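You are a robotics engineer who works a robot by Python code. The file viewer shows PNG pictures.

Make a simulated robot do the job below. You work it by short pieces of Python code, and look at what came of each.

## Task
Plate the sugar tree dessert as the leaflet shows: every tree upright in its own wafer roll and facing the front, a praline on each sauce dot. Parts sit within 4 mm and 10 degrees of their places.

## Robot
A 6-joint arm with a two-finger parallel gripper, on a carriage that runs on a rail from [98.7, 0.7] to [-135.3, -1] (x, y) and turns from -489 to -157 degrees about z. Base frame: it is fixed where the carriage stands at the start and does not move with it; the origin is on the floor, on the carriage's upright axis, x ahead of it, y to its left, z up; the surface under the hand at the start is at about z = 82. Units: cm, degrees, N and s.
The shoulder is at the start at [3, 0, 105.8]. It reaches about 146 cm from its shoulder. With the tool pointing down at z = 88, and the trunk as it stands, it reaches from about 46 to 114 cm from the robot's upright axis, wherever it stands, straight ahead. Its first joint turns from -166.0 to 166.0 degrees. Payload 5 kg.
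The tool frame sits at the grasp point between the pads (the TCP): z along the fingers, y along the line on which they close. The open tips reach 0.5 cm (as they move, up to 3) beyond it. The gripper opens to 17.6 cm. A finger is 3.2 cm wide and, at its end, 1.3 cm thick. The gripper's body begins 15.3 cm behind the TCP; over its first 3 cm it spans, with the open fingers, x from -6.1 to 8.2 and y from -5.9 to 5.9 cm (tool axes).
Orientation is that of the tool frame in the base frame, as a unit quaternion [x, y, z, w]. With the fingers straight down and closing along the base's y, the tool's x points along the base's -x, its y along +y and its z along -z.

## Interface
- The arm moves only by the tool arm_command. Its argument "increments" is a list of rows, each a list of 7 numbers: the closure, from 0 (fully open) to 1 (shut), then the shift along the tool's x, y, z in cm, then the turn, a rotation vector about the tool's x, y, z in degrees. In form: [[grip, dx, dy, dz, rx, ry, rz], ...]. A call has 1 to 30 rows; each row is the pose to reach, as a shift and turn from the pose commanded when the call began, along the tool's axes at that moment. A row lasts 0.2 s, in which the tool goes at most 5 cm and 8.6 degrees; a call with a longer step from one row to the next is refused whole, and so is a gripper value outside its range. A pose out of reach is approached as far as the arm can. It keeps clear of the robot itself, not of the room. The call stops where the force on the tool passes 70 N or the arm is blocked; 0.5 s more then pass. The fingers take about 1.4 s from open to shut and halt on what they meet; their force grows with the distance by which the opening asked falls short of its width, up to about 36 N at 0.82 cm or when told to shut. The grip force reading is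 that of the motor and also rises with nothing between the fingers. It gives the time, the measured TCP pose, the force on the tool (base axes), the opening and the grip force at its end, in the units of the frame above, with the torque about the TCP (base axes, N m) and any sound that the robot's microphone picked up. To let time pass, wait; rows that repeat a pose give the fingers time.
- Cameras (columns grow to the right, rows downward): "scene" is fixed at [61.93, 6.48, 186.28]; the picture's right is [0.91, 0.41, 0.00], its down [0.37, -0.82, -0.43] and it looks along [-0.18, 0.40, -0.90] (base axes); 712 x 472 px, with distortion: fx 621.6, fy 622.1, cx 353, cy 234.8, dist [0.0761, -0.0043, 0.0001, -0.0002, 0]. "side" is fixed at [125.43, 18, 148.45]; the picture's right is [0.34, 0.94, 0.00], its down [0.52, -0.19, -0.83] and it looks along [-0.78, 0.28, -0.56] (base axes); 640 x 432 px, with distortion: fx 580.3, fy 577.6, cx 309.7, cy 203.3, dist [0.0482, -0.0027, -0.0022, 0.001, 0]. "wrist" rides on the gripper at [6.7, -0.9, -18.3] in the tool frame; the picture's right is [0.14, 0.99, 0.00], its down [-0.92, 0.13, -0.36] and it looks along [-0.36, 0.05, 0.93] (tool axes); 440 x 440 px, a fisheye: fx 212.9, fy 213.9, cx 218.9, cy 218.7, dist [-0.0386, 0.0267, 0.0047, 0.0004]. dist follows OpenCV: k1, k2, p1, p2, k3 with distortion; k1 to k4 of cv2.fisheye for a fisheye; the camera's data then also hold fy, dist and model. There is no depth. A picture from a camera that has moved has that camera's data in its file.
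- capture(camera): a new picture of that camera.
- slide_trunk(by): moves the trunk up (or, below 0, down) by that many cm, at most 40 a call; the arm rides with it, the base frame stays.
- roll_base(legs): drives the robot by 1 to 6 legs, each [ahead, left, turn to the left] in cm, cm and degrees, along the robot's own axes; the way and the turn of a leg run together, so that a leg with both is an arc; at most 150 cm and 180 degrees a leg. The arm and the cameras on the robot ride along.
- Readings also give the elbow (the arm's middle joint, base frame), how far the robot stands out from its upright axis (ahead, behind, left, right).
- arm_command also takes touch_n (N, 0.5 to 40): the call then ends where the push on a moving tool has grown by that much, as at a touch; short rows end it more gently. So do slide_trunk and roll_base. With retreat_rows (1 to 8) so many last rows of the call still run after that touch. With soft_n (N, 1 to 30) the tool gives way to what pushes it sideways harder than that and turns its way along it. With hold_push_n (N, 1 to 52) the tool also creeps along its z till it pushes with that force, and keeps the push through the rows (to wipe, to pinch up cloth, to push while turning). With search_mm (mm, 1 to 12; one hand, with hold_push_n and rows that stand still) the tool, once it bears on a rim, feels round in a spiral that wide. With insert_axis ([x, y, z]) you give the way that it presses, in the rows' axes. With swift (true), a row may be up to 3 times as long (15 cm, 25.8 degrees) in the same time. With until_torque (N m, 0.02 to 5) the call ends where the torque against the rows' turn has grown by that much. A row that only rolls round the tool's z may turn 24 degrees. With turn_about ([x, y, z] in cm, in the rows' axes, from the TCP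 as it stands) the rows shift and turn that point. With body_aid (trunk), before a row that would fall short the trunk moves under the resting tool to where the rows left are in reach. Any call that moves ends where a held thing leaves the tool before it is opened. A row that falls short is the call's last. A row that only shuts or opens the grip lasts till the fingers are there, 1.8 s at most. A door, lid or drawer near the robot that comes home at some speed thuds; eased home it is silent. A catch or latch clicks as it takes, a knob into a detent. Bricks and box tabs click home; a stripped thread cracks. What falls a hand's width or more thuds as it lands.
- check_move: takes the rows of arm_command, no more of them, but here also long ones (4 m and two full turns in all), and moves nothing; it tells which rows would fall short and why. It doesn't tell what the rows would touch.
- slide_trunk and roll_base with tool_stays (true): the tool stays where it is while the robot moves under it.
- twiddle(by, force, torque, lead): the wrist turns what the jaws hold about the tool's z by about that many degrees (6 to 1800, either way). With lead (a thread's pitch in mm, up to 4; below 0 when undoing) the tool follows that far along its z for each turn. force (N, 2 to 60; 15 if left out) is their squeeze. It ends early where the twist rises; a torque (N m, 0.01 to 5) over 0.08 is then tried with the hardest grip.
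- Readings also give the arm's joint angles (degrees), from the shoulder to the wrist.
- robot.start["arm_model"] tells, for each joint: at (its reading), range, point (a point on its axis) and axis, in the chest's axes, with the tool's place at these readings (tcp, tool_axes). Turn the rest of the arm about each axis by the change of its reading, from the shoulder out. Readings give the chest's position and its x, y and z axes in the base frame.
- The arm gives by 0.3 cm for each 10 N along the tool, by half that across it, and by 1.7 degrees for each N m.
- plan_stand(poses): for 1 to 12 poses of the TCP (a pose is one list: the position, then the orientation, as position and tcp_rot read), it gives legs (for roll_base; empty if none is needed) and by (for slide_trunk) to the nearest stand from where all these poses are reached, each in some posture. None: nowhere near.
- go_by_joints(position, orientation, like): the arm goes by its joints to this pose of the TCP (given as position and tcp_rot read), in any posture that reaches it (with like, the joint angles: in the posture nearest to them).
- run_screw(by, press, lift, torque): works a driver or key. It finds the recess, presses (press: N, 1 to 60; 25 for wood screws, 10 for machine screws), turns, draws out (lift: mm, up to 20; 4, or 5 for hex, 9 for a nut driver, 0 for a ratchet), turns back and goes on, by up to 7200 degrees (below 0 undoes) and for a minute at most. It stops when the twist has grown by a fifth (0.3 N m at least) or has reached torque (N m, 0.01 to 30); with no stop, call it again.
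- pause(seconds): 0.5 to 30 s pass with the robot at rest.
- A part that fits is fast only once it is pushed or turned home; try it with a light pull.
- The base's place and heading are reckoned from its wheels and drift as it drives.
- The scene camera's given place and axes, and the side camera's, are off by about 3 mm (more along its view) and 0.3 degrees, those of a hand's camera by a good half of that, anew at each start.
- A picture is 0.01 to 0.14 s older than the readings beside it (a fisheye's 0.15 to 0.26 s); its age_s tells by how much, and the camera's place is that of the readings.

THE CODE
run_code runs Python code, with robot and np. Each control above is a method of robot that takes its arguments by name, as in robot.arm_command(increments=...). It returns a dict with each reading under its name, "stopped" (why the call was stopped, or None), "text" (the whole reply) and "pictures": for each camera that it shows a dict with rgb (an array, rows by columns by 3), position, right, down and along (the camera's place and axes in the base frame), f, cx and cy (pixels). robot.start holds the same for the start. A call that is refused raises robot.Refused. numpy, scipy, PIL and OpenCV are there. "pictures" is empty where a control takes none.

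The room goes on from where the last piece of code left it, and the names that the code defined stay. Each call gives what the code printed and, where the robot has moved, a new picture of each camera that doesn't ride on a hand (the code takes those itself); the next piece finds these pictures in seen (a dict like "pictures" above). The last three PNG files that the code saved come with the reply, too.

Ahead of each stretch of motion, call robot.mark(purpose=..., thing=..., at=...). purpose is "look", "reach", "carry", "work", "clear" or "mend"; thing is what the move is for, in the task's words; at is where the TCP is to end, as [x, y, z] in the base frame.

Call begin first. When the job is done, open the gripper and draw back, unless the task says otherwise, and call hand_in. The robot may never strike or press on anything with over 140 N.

Request:
begin()

```text
The code runs in /workdir/runs/start0.
t: 0.0
position: [50.14, 56.65, 110.7]
tcp_rot: [0.0, 1.0, 0.0, 0.0]
contact_force: [0.2, 0.4, 0.2]
ft_torque: [-0.04, 0.04, -0.01]
width: 17.59
finger_force: 0.0
joint angles: [-50.3, 24.0, 0.0, 95.5, 0.0, 60.4, 50.3]
elbow: [22.48, 23.47, 163.06]
trunk travel left (down, up): [-2.5, 32.5]
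robot x, y, heading: [-0.18, -0.04, 0.1]
stands out: [121.8, 158.4, 68.7, 24.7]
chest position: [-0.06, 0.06, 105.77]
chest axes: [[1.0, 0.0, 0.0], [0.0, 1.0, 0.0], [0.0, 0.0, 1.0]]
at 0 s; pictures: scene, side
```

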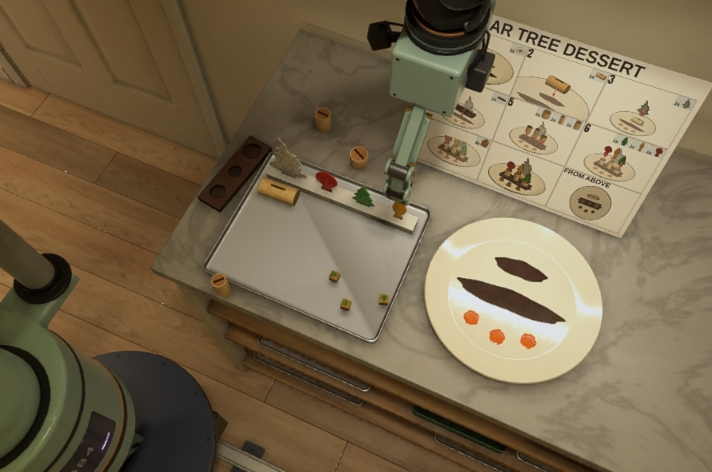

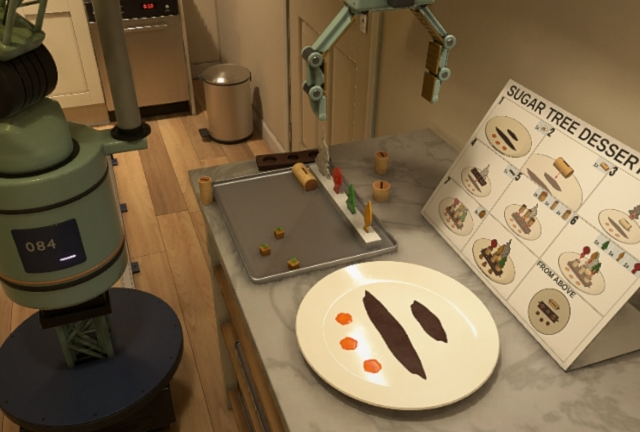

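```python
import cv2, json
from PIL import Image
print(robot.start.keys())
for k,v in robot.start.items():
    if k!='pictures': print(k, v)
for k,p in robot.start['pictures'].items():
    print(k,{a:b for a,b in p.items() if a!='rgb'})
w=robot.capture(camera='wrist')
print(w.keys())
pw=w['pictures']['wrist']
print({a:b for a,b in pw.items() if a!='rgb'})
def save(img,name,s=1,box=None):
    if box is not None:
        x0,y0,x1,y1=box; img=img[y0:y1,x0:x1]
    Image.fromarray(cv2.resize(np.ascontiguousarray(img),None,fx=s,fy=s,interpolation=cv2.INTER_CUBIC)).save(name)
S0=robot.start['pictures']['scene']; D0=robot.start['pictures']['side']; W0=pw
save(pw['rgb'],'w0.png',2.5)
save(S0['rgb'],'s0.png',4,(400,0,712,250))
save(D0['rgb'],'d0.png',4,(410,70,640,380))
```

```text
dict_keys(['stopped', 'text', 't', 'position', 'tcp_rot', 'contact_force', 'ft_torque', 'width', 'finger_force', 'joint angles', 'elbow', 'trunk travel left (down, up)', 'robot x, y, heading', 'stands out', 'chest position', 'chest axes', 'pictures', 'arm_model'])
stopped None
text t: 0.0
position: [50.14, 56.65, 110.7]
tcp_rot: [0.0, 1.0, 0.0, 0.0]
contact_force: [0.2, 0.4, 0.2]
ft_torque: [-0.04, 0.04, -0.01]
width: 17.59
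finger_force: 0.0
joint angles: [-50.3, 24.0, 0.0, 95.5, 0.0, 60.4, 50.3]
elbow: [22.48, 23.47, 163.06]
trunk travel left (down, up): [-2.5, 32.5]
robot x, y, heading: [-0.18, -0.04, 0.1]
stands out: [121.8, 158.4, 68.7, 24.7]
chest position: [-0.06, 0.06, 105.77]
chest axes: [[1.0, 0.0, 0.0], [0.0, 1.0, 0.0], [0.0, 0.0, 1.0]]
t 0.0
position [50.14, 56.65, 110.7]
tcp_rot [0.0, 1.0, 0.0, 0.0]
contact_force [0.2, 0.4, 0.2]
ft_torque [-0.04, 0.04, -0.01]
width 17.59
finger_force 0.0
joint angles [-50.3, 24.0, 0.0, 95.5, 0.0, 60.4, 50.3]
elbow [22.48, 23.47, 163.06]
trunk travel left (down, up) [-2.5, 32.5]
robot x, y, heading [-0.18, -0.04, 0.1]
stands out [121.8, 158.4, 68.7, 24.7]
chest position [-0.06, 0.06, 105.77]
chest axes [[1.0, 0.0, 0.0], [0.0, 1.0, 0.0], [0.0, 0.0, 1.0]]
arm_model {'at': [-50.35, 24.03, 0.0, 95.55, -0.01, 60.4, 50.35], 'range': [[-164.0, 164.0], [-84.0, 118.0], [0.0, 0.0], [2.0, 147.0], [-164.0, 164.0], [-115.0, 115.0], [-172.0, 172.0]], 'point': [[3.0, 0.0, -17.8], [3.0, 0.0, 0.0], [8.06, 6.11, 17.8], [22.5, 23.53, 57.5], [32.27, 35.32, 53.98], [50.03, 56.74, 38.19], [50.03, 56.74, 31.19]], 'axis': [[0.0, 0.0, -1.0], [-0.77, 0.6381, 0.0], [0.0, 0.0, 0.0], [-0.77, 0.6381, 0.0], [0.555, 0.6696, -0.4936], [-0.77, 0.6381, -0.0001], [0.0003, 0.0002, -1.0]], 'slides': [False, False, False, False, False, False, False], 'tcp': [50.03, 56.75, 4.89], 'tool_axes': [[-1.0, 0.0, -0.0003], [0.0, 1.0, 0.0002], [0.0003, 0.0002, -1.0]]}
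scene {'position': array([ 61.93,   6.48, 186.28]), 'right': array([0.9133, 0.4072, 0.    ]), 'down': array([ 0.3671, -0.8234, -0.4327]), 'along': array([-0.1762,  0.3952, -0.9015]), 'f': 621.6, 'cx': 353.0, 'cy': 234.8, 'fy': 622.1, 'dist': array([ 0.0761, -0.0043,  0.0001, -0.0002,  0.    ]), 'model': 'radial', 'age_s': 0.066}
wrist {'position': array([ 43.34,  55.82, 129.01]), 'right': array([-0.1383,  0.9904,  0.0023]), 'down': array([0.9229, 0.128 , 0.3633]), 'along': array([ 0.3595,  0.0523, -0.9317]), 'f': 212.9, 'cx': 218.9, 'cy': 218.7, 'fy': 213.9, 'dist': array([-0.0386,  0.0267,  0.0047,  0.0004]), 'model': 'fisheye', 'age_s': 0.24}
side {'position': array([125.43,  18.  , 148.45]), 'right': array([0.3419, 0.9397, 0.    ]), 'down': array([ 0.5217, -0.1898, -0.8318]), 'along': array([-0.7816,  0.2844, -0.5551]), 'f': 580.3, 'cx': 309.7, 'cy': 203.3, 'fy': 577.6, 'dist': array([ 0.0482, -0.0027, -0.0022,  0.001 ,  0.    ]), 'model': 'radial', 'age_s': 0.085}
dict_keys(['stopped', 'text', 'taken', 'pictures'])
{'position': array([ 43.34,  55.82, 129.01]), 'right': array([-0.1383,  0.9904,  0.0023]), 'down': array([0.9229, 0.128 , 0.3633]), 'along': array([ 0.3595,  0.0523, -0.9317]), 'f': 212.9, 'cx': 218.9, 'cy': 218.7, 'fy': 213.9, 'dist': array([-0.0386,  0.0267,  0.0047,  0.0004]), 'model': 'fisheye', 'age_s': 0.24}
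at 0 s; pictures: w0.png, s0.png, d0.png
```

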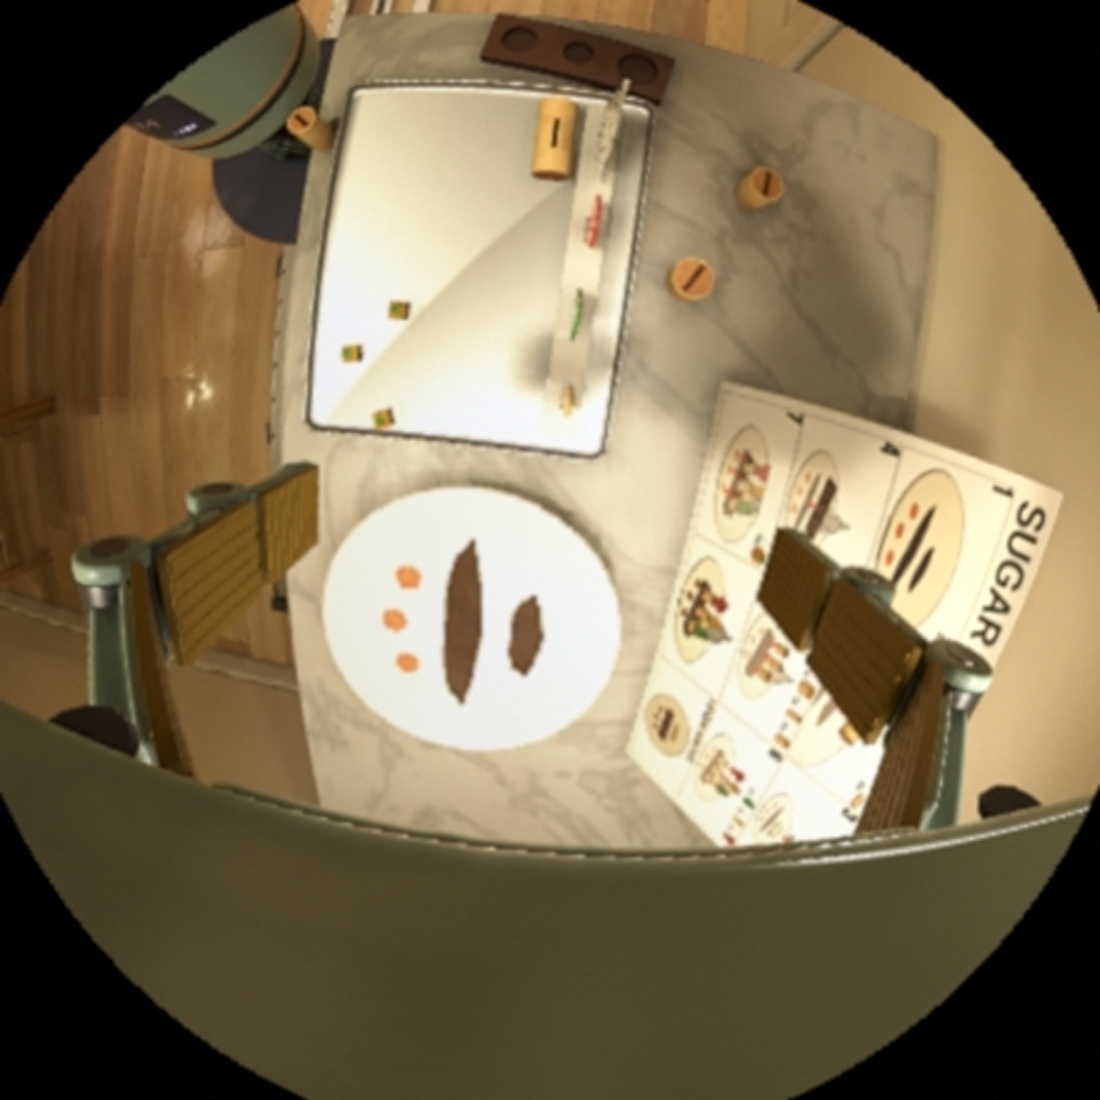

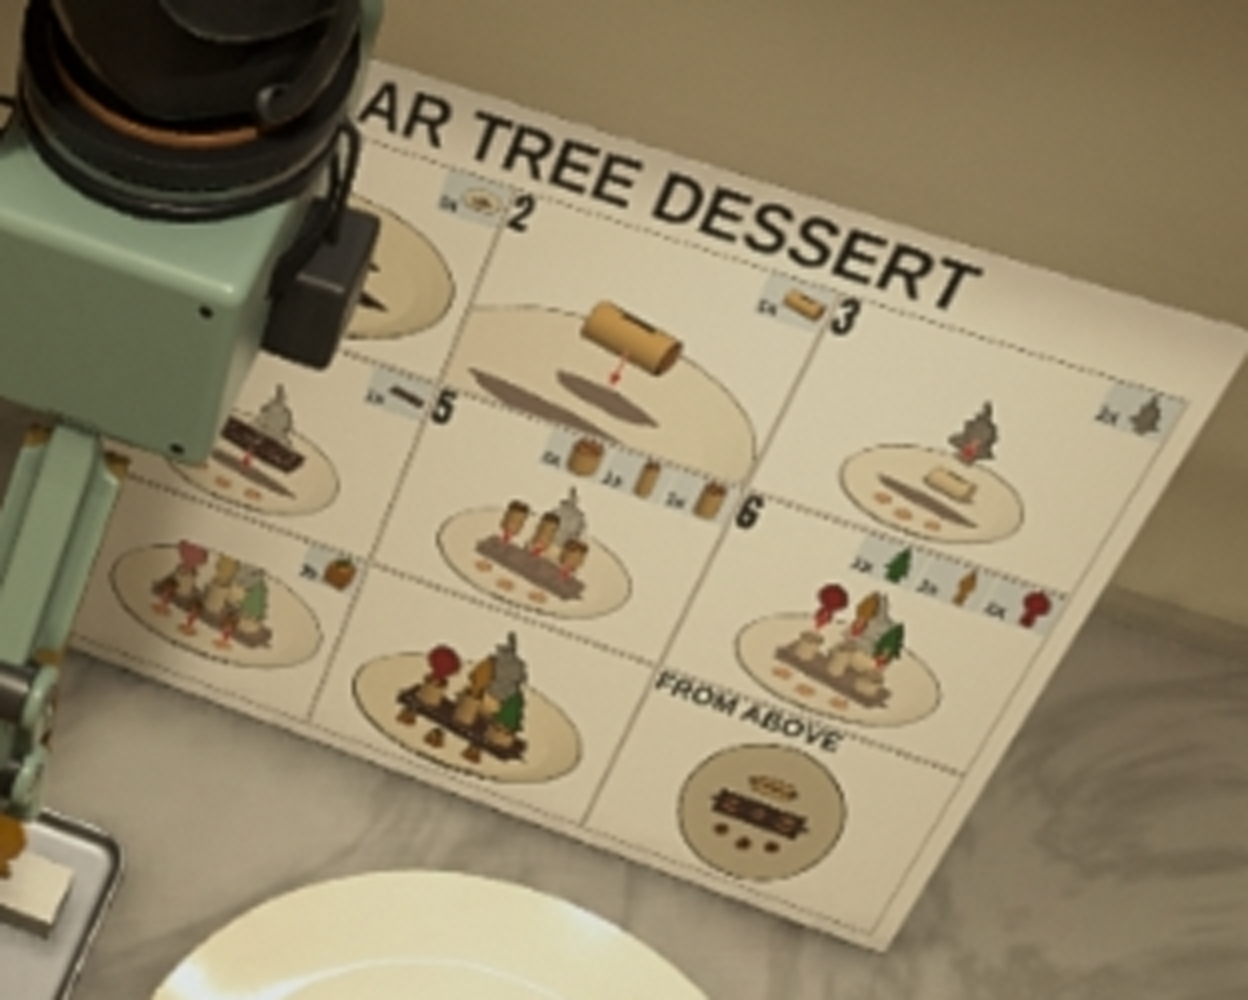

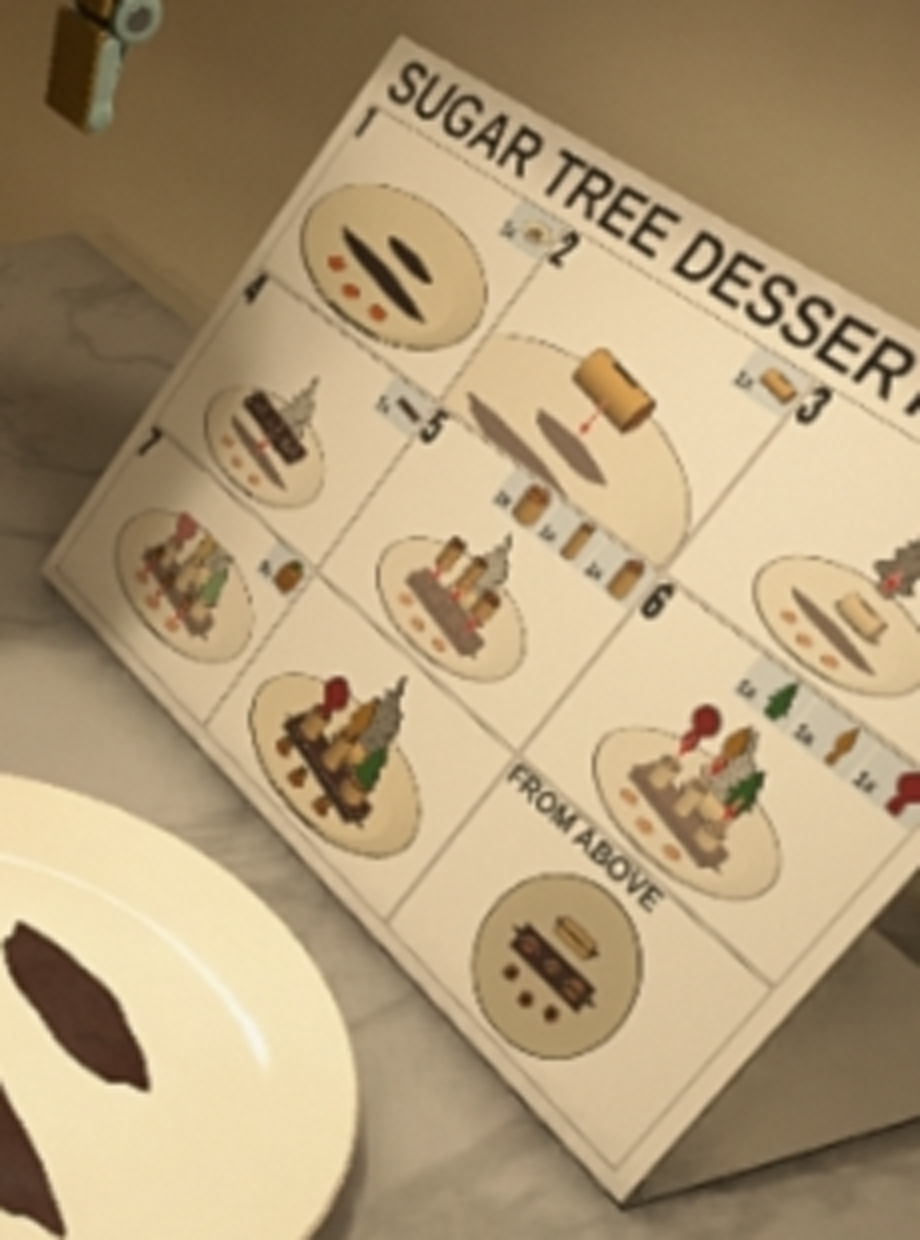

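```python
from scipy.spatial.transform import Rotation as Rot
from scipy.optimize import least_squares
def K(p): return np.array([[p['f'],0,p['cx']],[0,p.get('fy',p['f']),p['cy']],[0,0,1.]])
def RC(p):
    M=np.array([p['right'],p['down'],p['along']],float)
    u,s,vt=np.linalg.svd(M); return u@vt
def proj(p,X):
    X=np.atleast_2d(np.array(X,float)); c=(X-np.array(p['position']))@RC(p).T
    d=p['dist']
    if p['model']=='fisheye':
        r=np.hypot(c[:,0],c[:,1])+1e-12; th=np.arctan2(r,c[:,2])
        td=th*(1+d[0]*th**2+d[1]*th**4+d[2]*th**6+d[3]*th**8)
        x=c[:,0]/r*td; y=c[:,1]/r*td
    else:
        a=c[:,0]/c[:,2]; b=c[:,1]/c[:,2]; r2=a*a+b*b
        k=1+d[0]*r2+d[1]*r2**2+d[4]*r2**3
        x=a*k+2*d[2]*a*b+d[3]*(r2+2*a*a); y=b*k+d[2]*(r2+2*b*b)+2*d[3]*a*b
    return np.c_[p['f']*x+p['cx'],p['fy']*y+p['cy']]
def ray(p,uv):
    uv=np.atleast_2d(np.array(uv,float)); d=p['dist']
    if p['model']=='fisheye':
        x=(uv[:,0]-p['cx'])/p['f']; y=(uv[:,1]-p['cy'])/p['fy']; td=np.hypot(x,y)+1e-12; th=td.copy()
        for _ in range(20):
            th=td/(1+d[0]*th**2+d[1]*th**4+d[2]*th**6+d[3]*th**8)
        c=np.c_[x/td*np.sin(th),y/td*np.sin(th),np.cos(th)]
    else:
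        n=cv2.undistortPoints(uv.reshape(-1,1,2),K(p),np.array(d,float)).reshape(-1,2)
        c=np.c_[n,np.ones(len(n))]; c/=np.linalg.norm(c,axis=1)[:,None]
    return c@RC(p)
def onz(p,uv,z):
    r=ray(p,uv); o=np.array(p['position']); t=(z-o[2])/r[:,2]; return o+r*t[:,None]
def tri(obs):
    A=np.zeros((3,3)); b=np.zeros(3)
    for p,uv in obs:
        r=ray(p,uv)[0]; M=np.eye(3)-np.outer(r,r); A+=M; b+=M@np.array(p['position'])
    X=np.linalg.solve(A,b)
    return X,[np.round(proj(p,X)[0]-np.array(uv),1) for p,uv in obs]
def cap(cam,n=8):
    ims=[]
    for i in range(n):
        p=robot.capture(camera=cam)['pictures'][cam]; ims.append(p['rgb'].astype(np.float32))
    p=dict(p); p['f32']=np.mean(ims,0); p['rgb']=np.clip(p['f32']+.5,0,255).astype(np.uint8); p['sd']=np.std(ims,0).mean()
    return p
def plane_view(p,o,ex,ey,w,h,res):
    # picture of a plane; o: top left, ex right, ey down
    u,v=np.meshgrid(np.arange(int(w*res))/res,np.arange(int(h*res))/res)
    X=np.array(o)+u.reshape(-1,1)*np.array(ex)+v.reshape(-1,1)*np.array(ey)
    m=proj(p,X).astype(np.float32).reshape(u.shape+(2,))
    return cv2.remap(p['rgb'],m[...,0],m[...,1],cv2.INTER_CUBIC)
def ortho(p,x0,x1,y0,y1,z,res,grid=1):
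    im=plane_view(p,[x0,y1,z],[1,0,0],[0,-1,0],x1-x0,y1-y0,res).copy()
    if grid:
        for x in np.arange(np.ceil(x0/grid)*grid,x1,grid):
            u=int(round((x-x0)*res)); cv2.line(im,(u,0),(u,8),(0,255,255),1); cv2.putText(im,'%g'%x,(u+2,20),0,0.4,(0,255,255),1)
        for y in np.arange(np.ceil(y0/grid)*grid,y1,grid):
            v=int(round((y1-y)*res)); cv2.line(im,(0,v),(8,v),(0,255,255),1); cv2.putText(im,'%g'%y,(10,v+4),0,0.4,(0,255,255),1)
    return im
def zoom(p,box,s,pts=None,gamma=1.0,tick=10):
    x0,y0,x1,y1=box
    im=p['rgb'][y0:y1,x0:x1]
    if gamma!=1: im=(255*(im/255.)**gamma).astype(np.uint8)
    im=cv2.resize(np.ascontiguousarray(im),None,fx=s,fy=s,interpolation=cv2.INTER_CUBIC)
    if tick:
        for x in range(-(-x0//tick)*tick,x1,tick):
            u=int((x-x0+.5)*s-.5); cv2.line(im,(u,0),(u,8),(0,255,255),1); cv2.putText(im,str(x),(u+2,20),0,0.4,(0,255,255),1)
        for y in range(-(-y0//tick)*tick,y1,tick):
            v=int((y-y0+.5)*s-.5); cv2.line(im,(0,v),(8,v),(0,255,255),1); cv2.putText(im,str(y),(10,v+4),0,0.4,(0,255,255),1)
    if pts is not None:
        for q in proj(p,pts):
            cv2.circle(im,(int(round((q[0]-x0+.5)*s-.5)),int(round((q[1]-y0+.5)*s-.5))),1,(0,255,255),-1)
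    return im
def out(im,name): Image.fromarray(im).save(name)
S0=cap('scene',16); D0=cap('side',16); W0=cap('wrist',16)
print(S0['sd'],D0['sd'],W0['sd'])
out(zoom(S0,(185,95,445,350),5,gamma=.8),'a.png')
out(zoom(D0,(185,130,415,295),6,gamma=.8),'b.png')
out(zoom(W0,(100,0,330,190),6),'c.png')
```

```text
0.72868127 0.7285752 3.4983332
at 0 s; pictures: a.png, b.png, c.png
```

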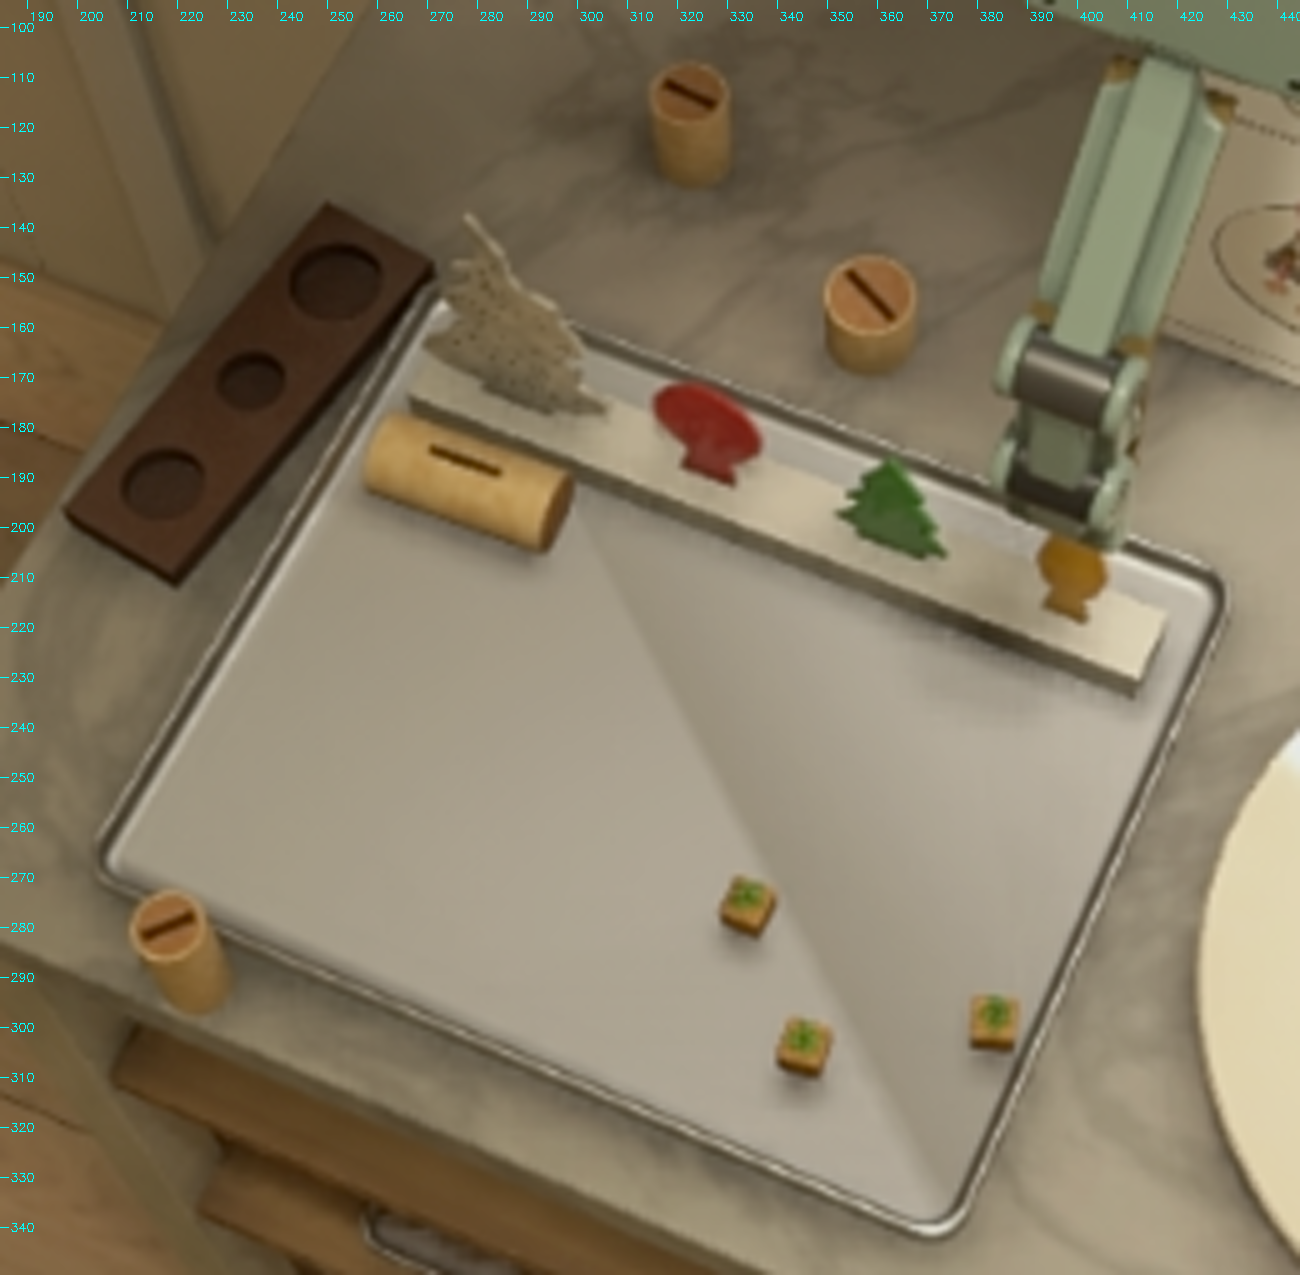

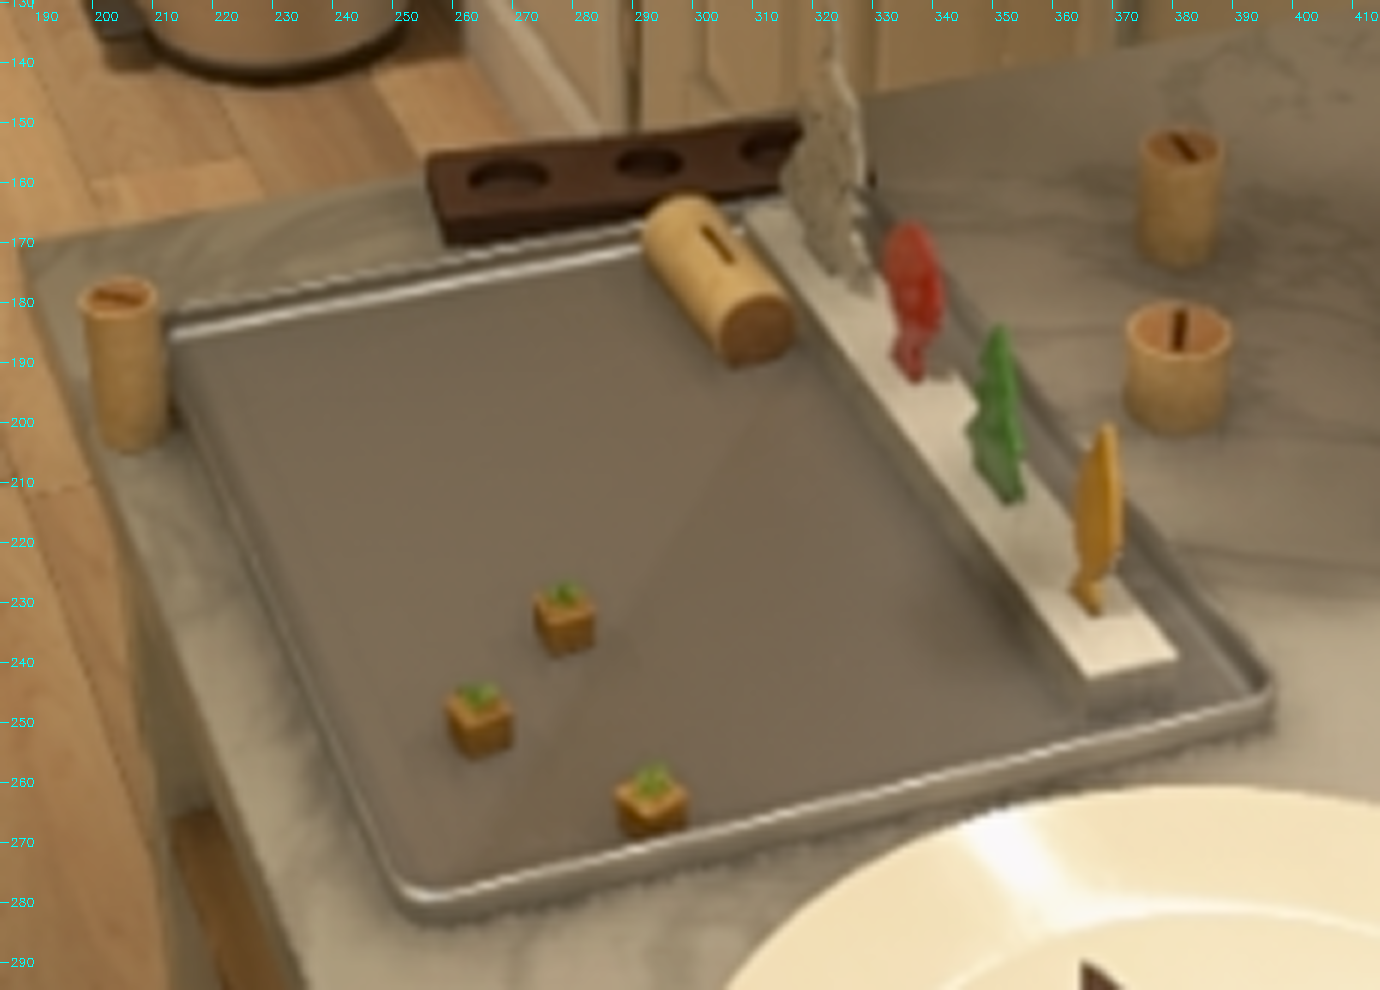

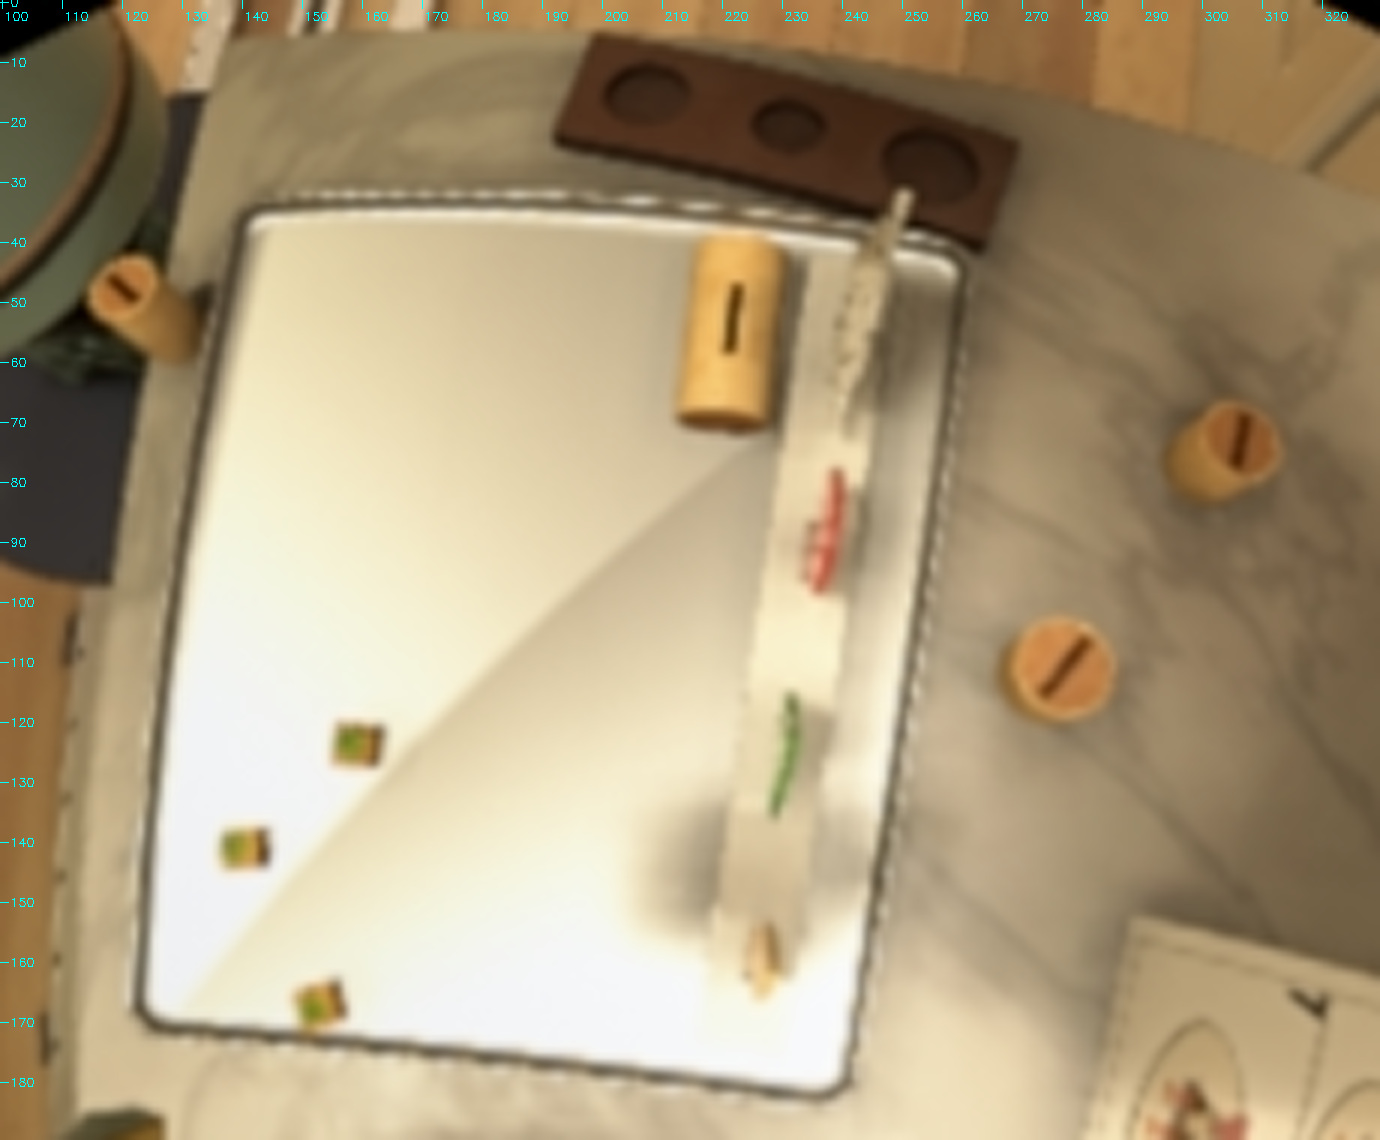

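```python
BL,e=tri([(D0,(420.1,212.6)),(W0,(288.5,152.3))]); print(BL,e)
TL,e=tri([(D0,(510.1,78.6)),(W0,(424.9,196.5))]); print(TL,e)
BR,e=tri([(D0,(565.6,371.1)),(W0,(250.5,299.7)),(S0,(620.9,237.1))]); print(BR,e)
ex=(BR-BL); Lw=np.linalg.norm(ex); ex/=Lw; ey=BL-TL; Lh=np.linalg.norm(ey); ey/=Lh; print(Lw,Lh,ex,ey,ex@ey)
def enh(im):
    f=im.astype(np.float32); b=cv2.GaussianBlur(f,(0,0),5); f=f+0.8*(f-b)
    w=np.percentile(f.reshape(-1,3),80,axis=0); return np.clip(f/w*235,0,255).astype(np.uint8)
out(enh(plane_view(S0,TL,ex,ey,Lw,Lh,40)),'a.png')
out(enh(plane_view(D0,TL,ex,ey,Lw,Lh,40)),'b.png')
out(enh(plane_view(W0,TL,ex,ey,Lw,Lh,40)),'c.png')
```

```text
[43.30196413 71.51154499 82.53308229] [array([ 0.9, -0.2]), array([-0.7, -0.4])]
[ 43.47502122  86.35974581 108.74130565] [array([ 0.7, -0.9]), array([-1.1, -0.5])]
[85.77014809 71.14408298 82.65474963] [array([3. , 1.4]), array([-0.6,  1.1]), array([-4. , -0.4])]
42.46994796839119 30.122582693797092 [ 0.99995846 -0.00865228  0.00286479] [-0.00574509 -0.49292589 -0.87005233] -0.003972436243374752
at 0 s; pictures: a.png, b.png, c.png
```

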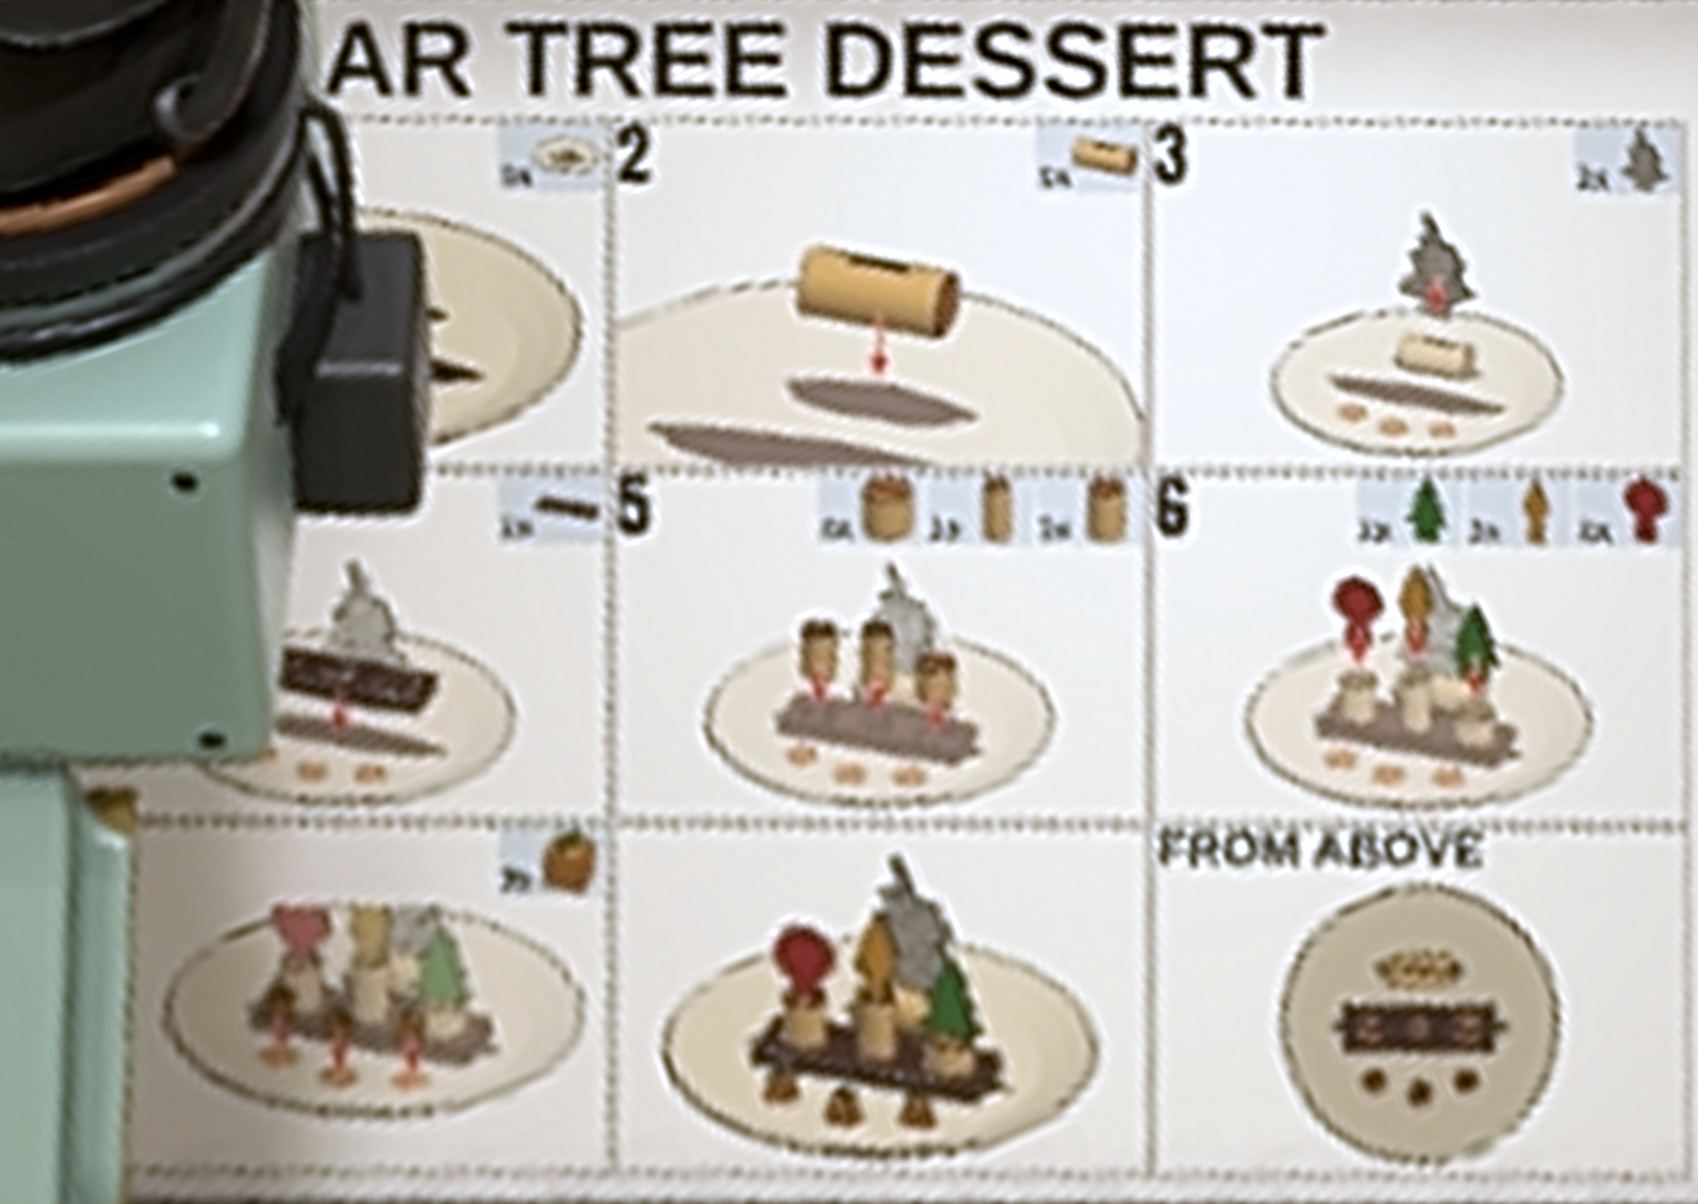

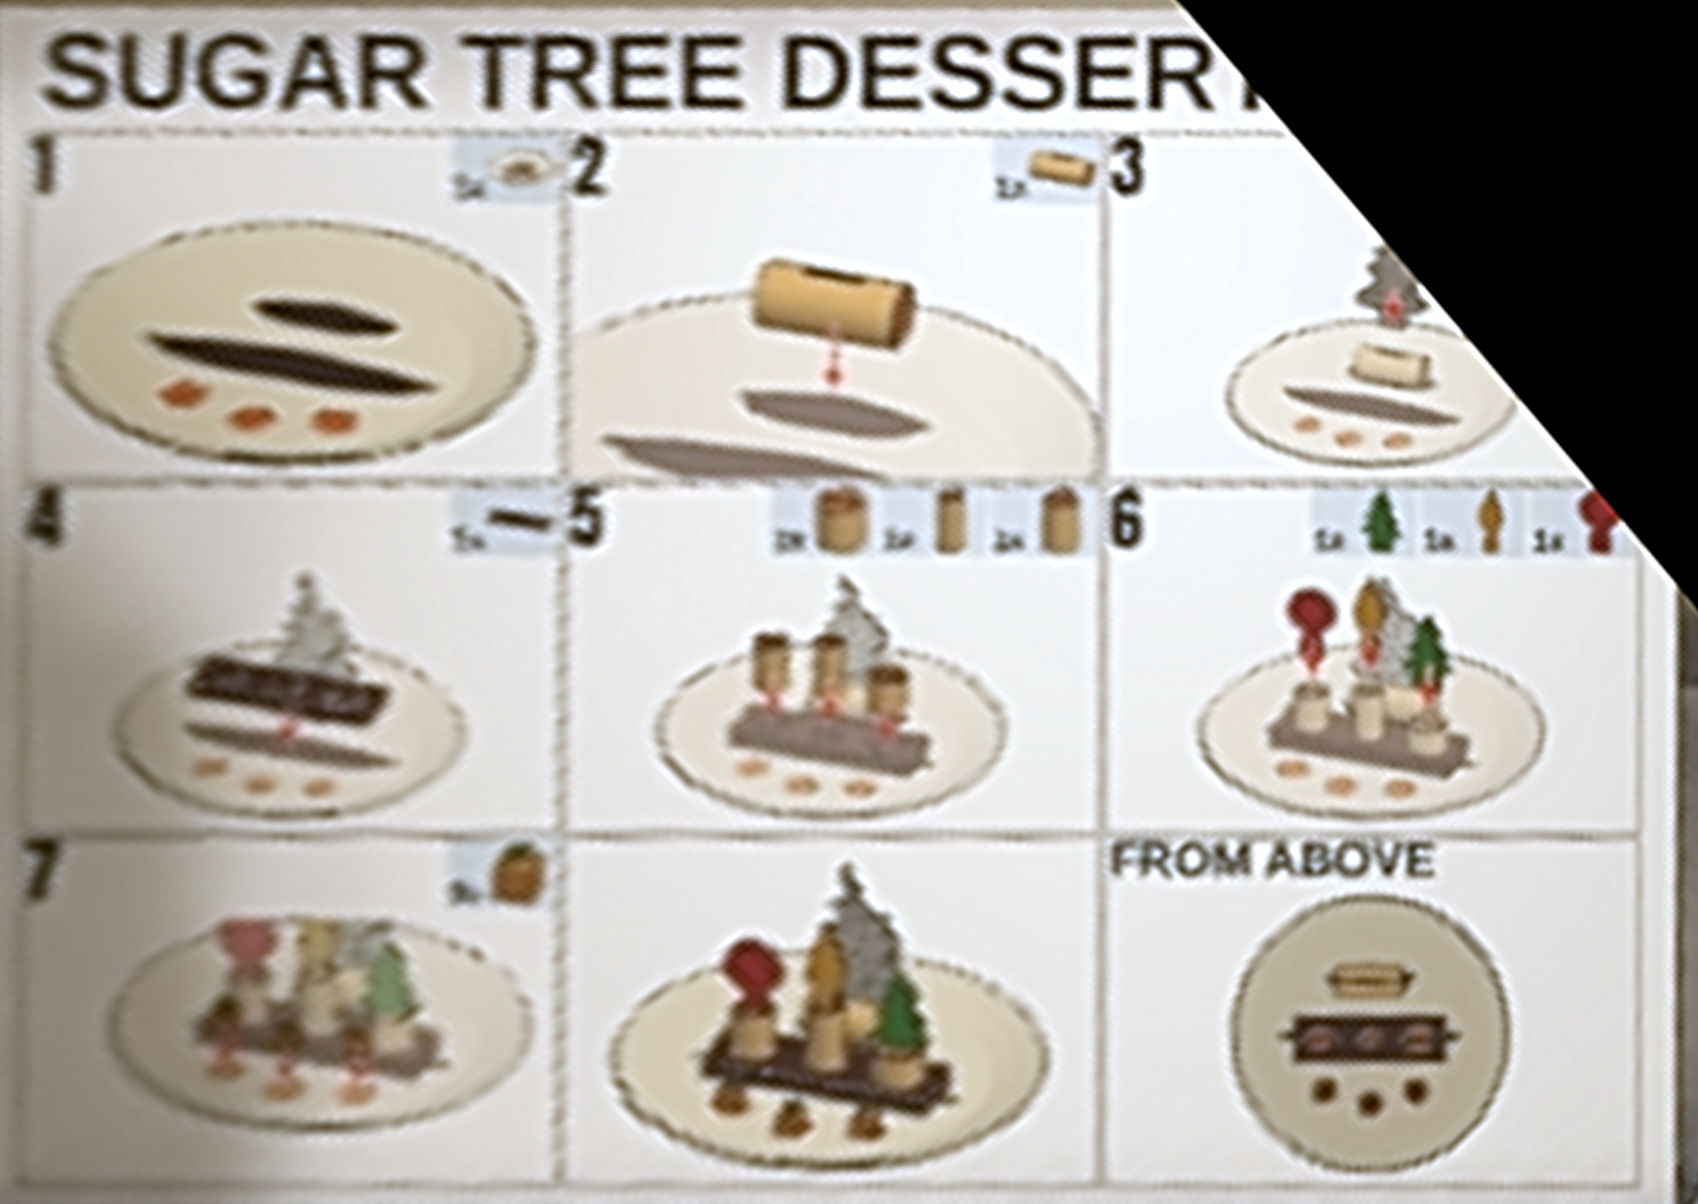

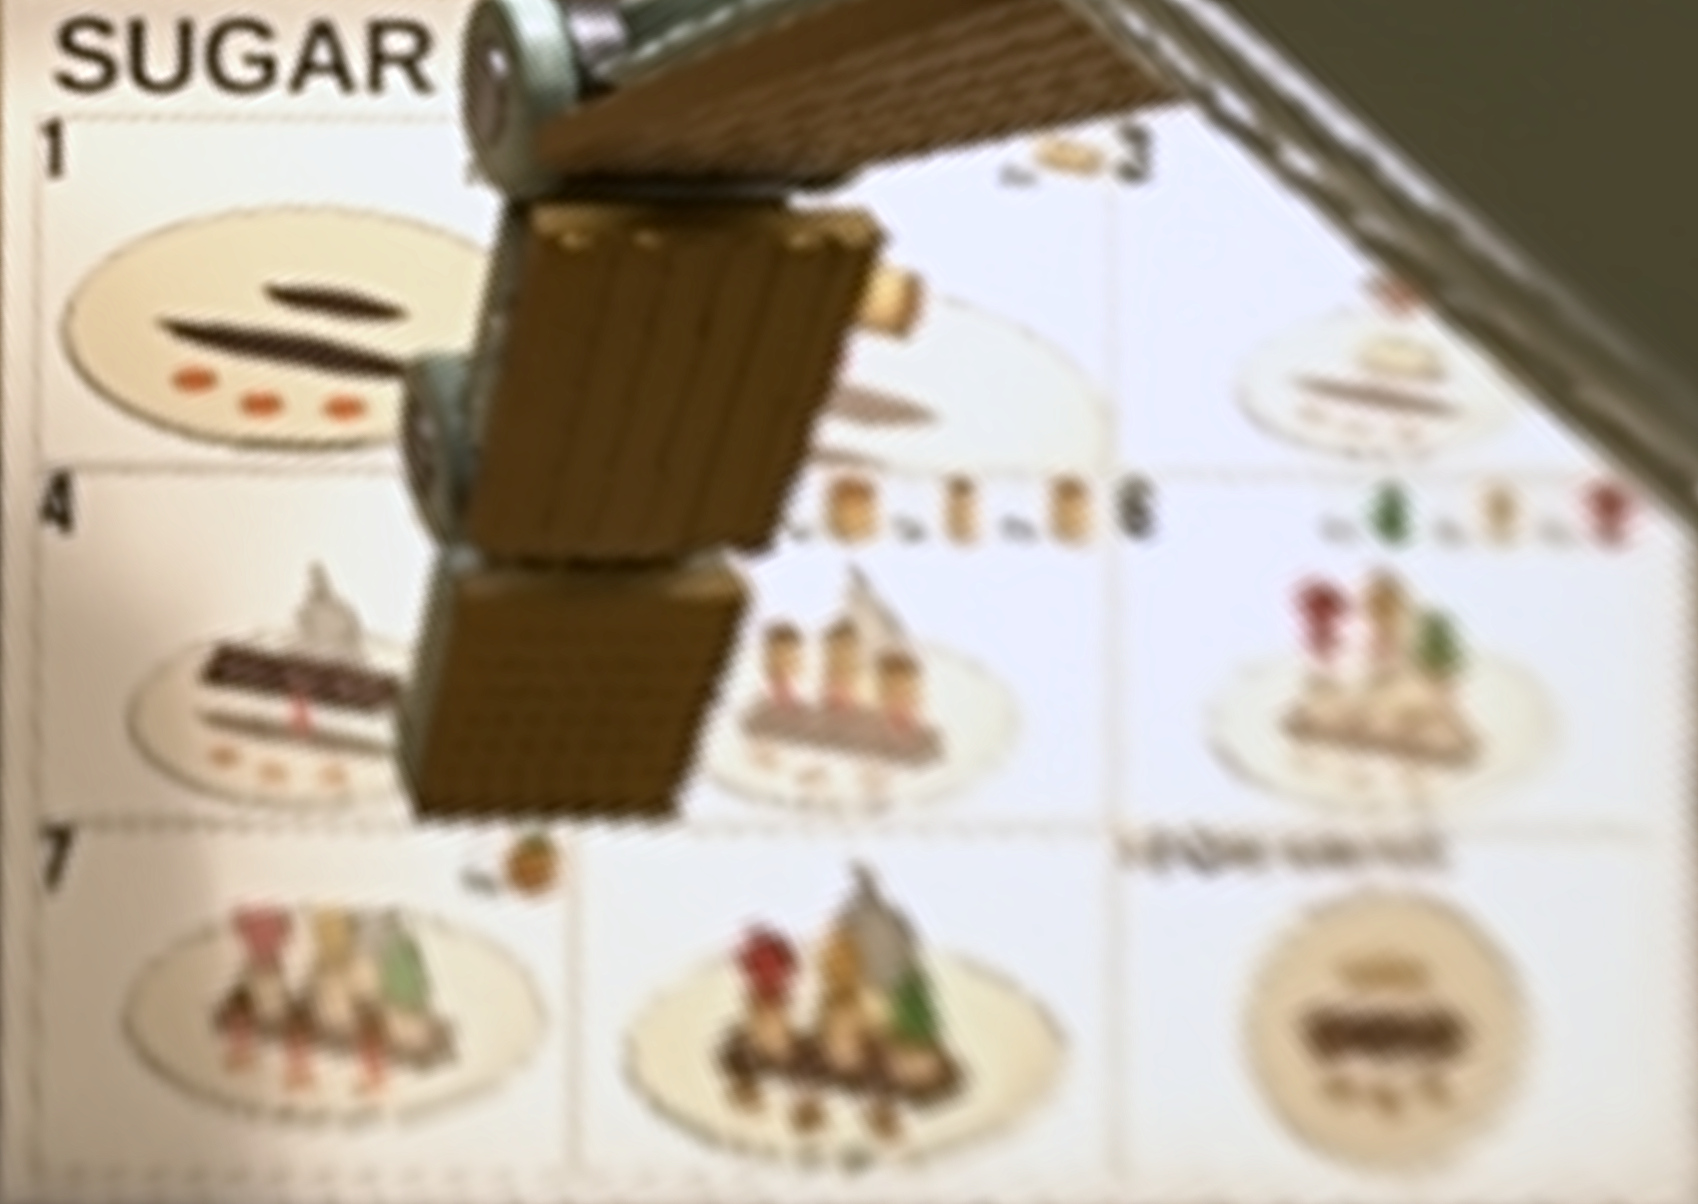

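```python
out(zoom(S0,(415,205,615,395),6),'a.png')
out(zoom(D0,(285,250,510,420),6),'b.png')
out(zoom(W0,(120,185,260,310),9),'c.png')
```

```text
at 0 s; pictures: a.png, b.png, c.png
```

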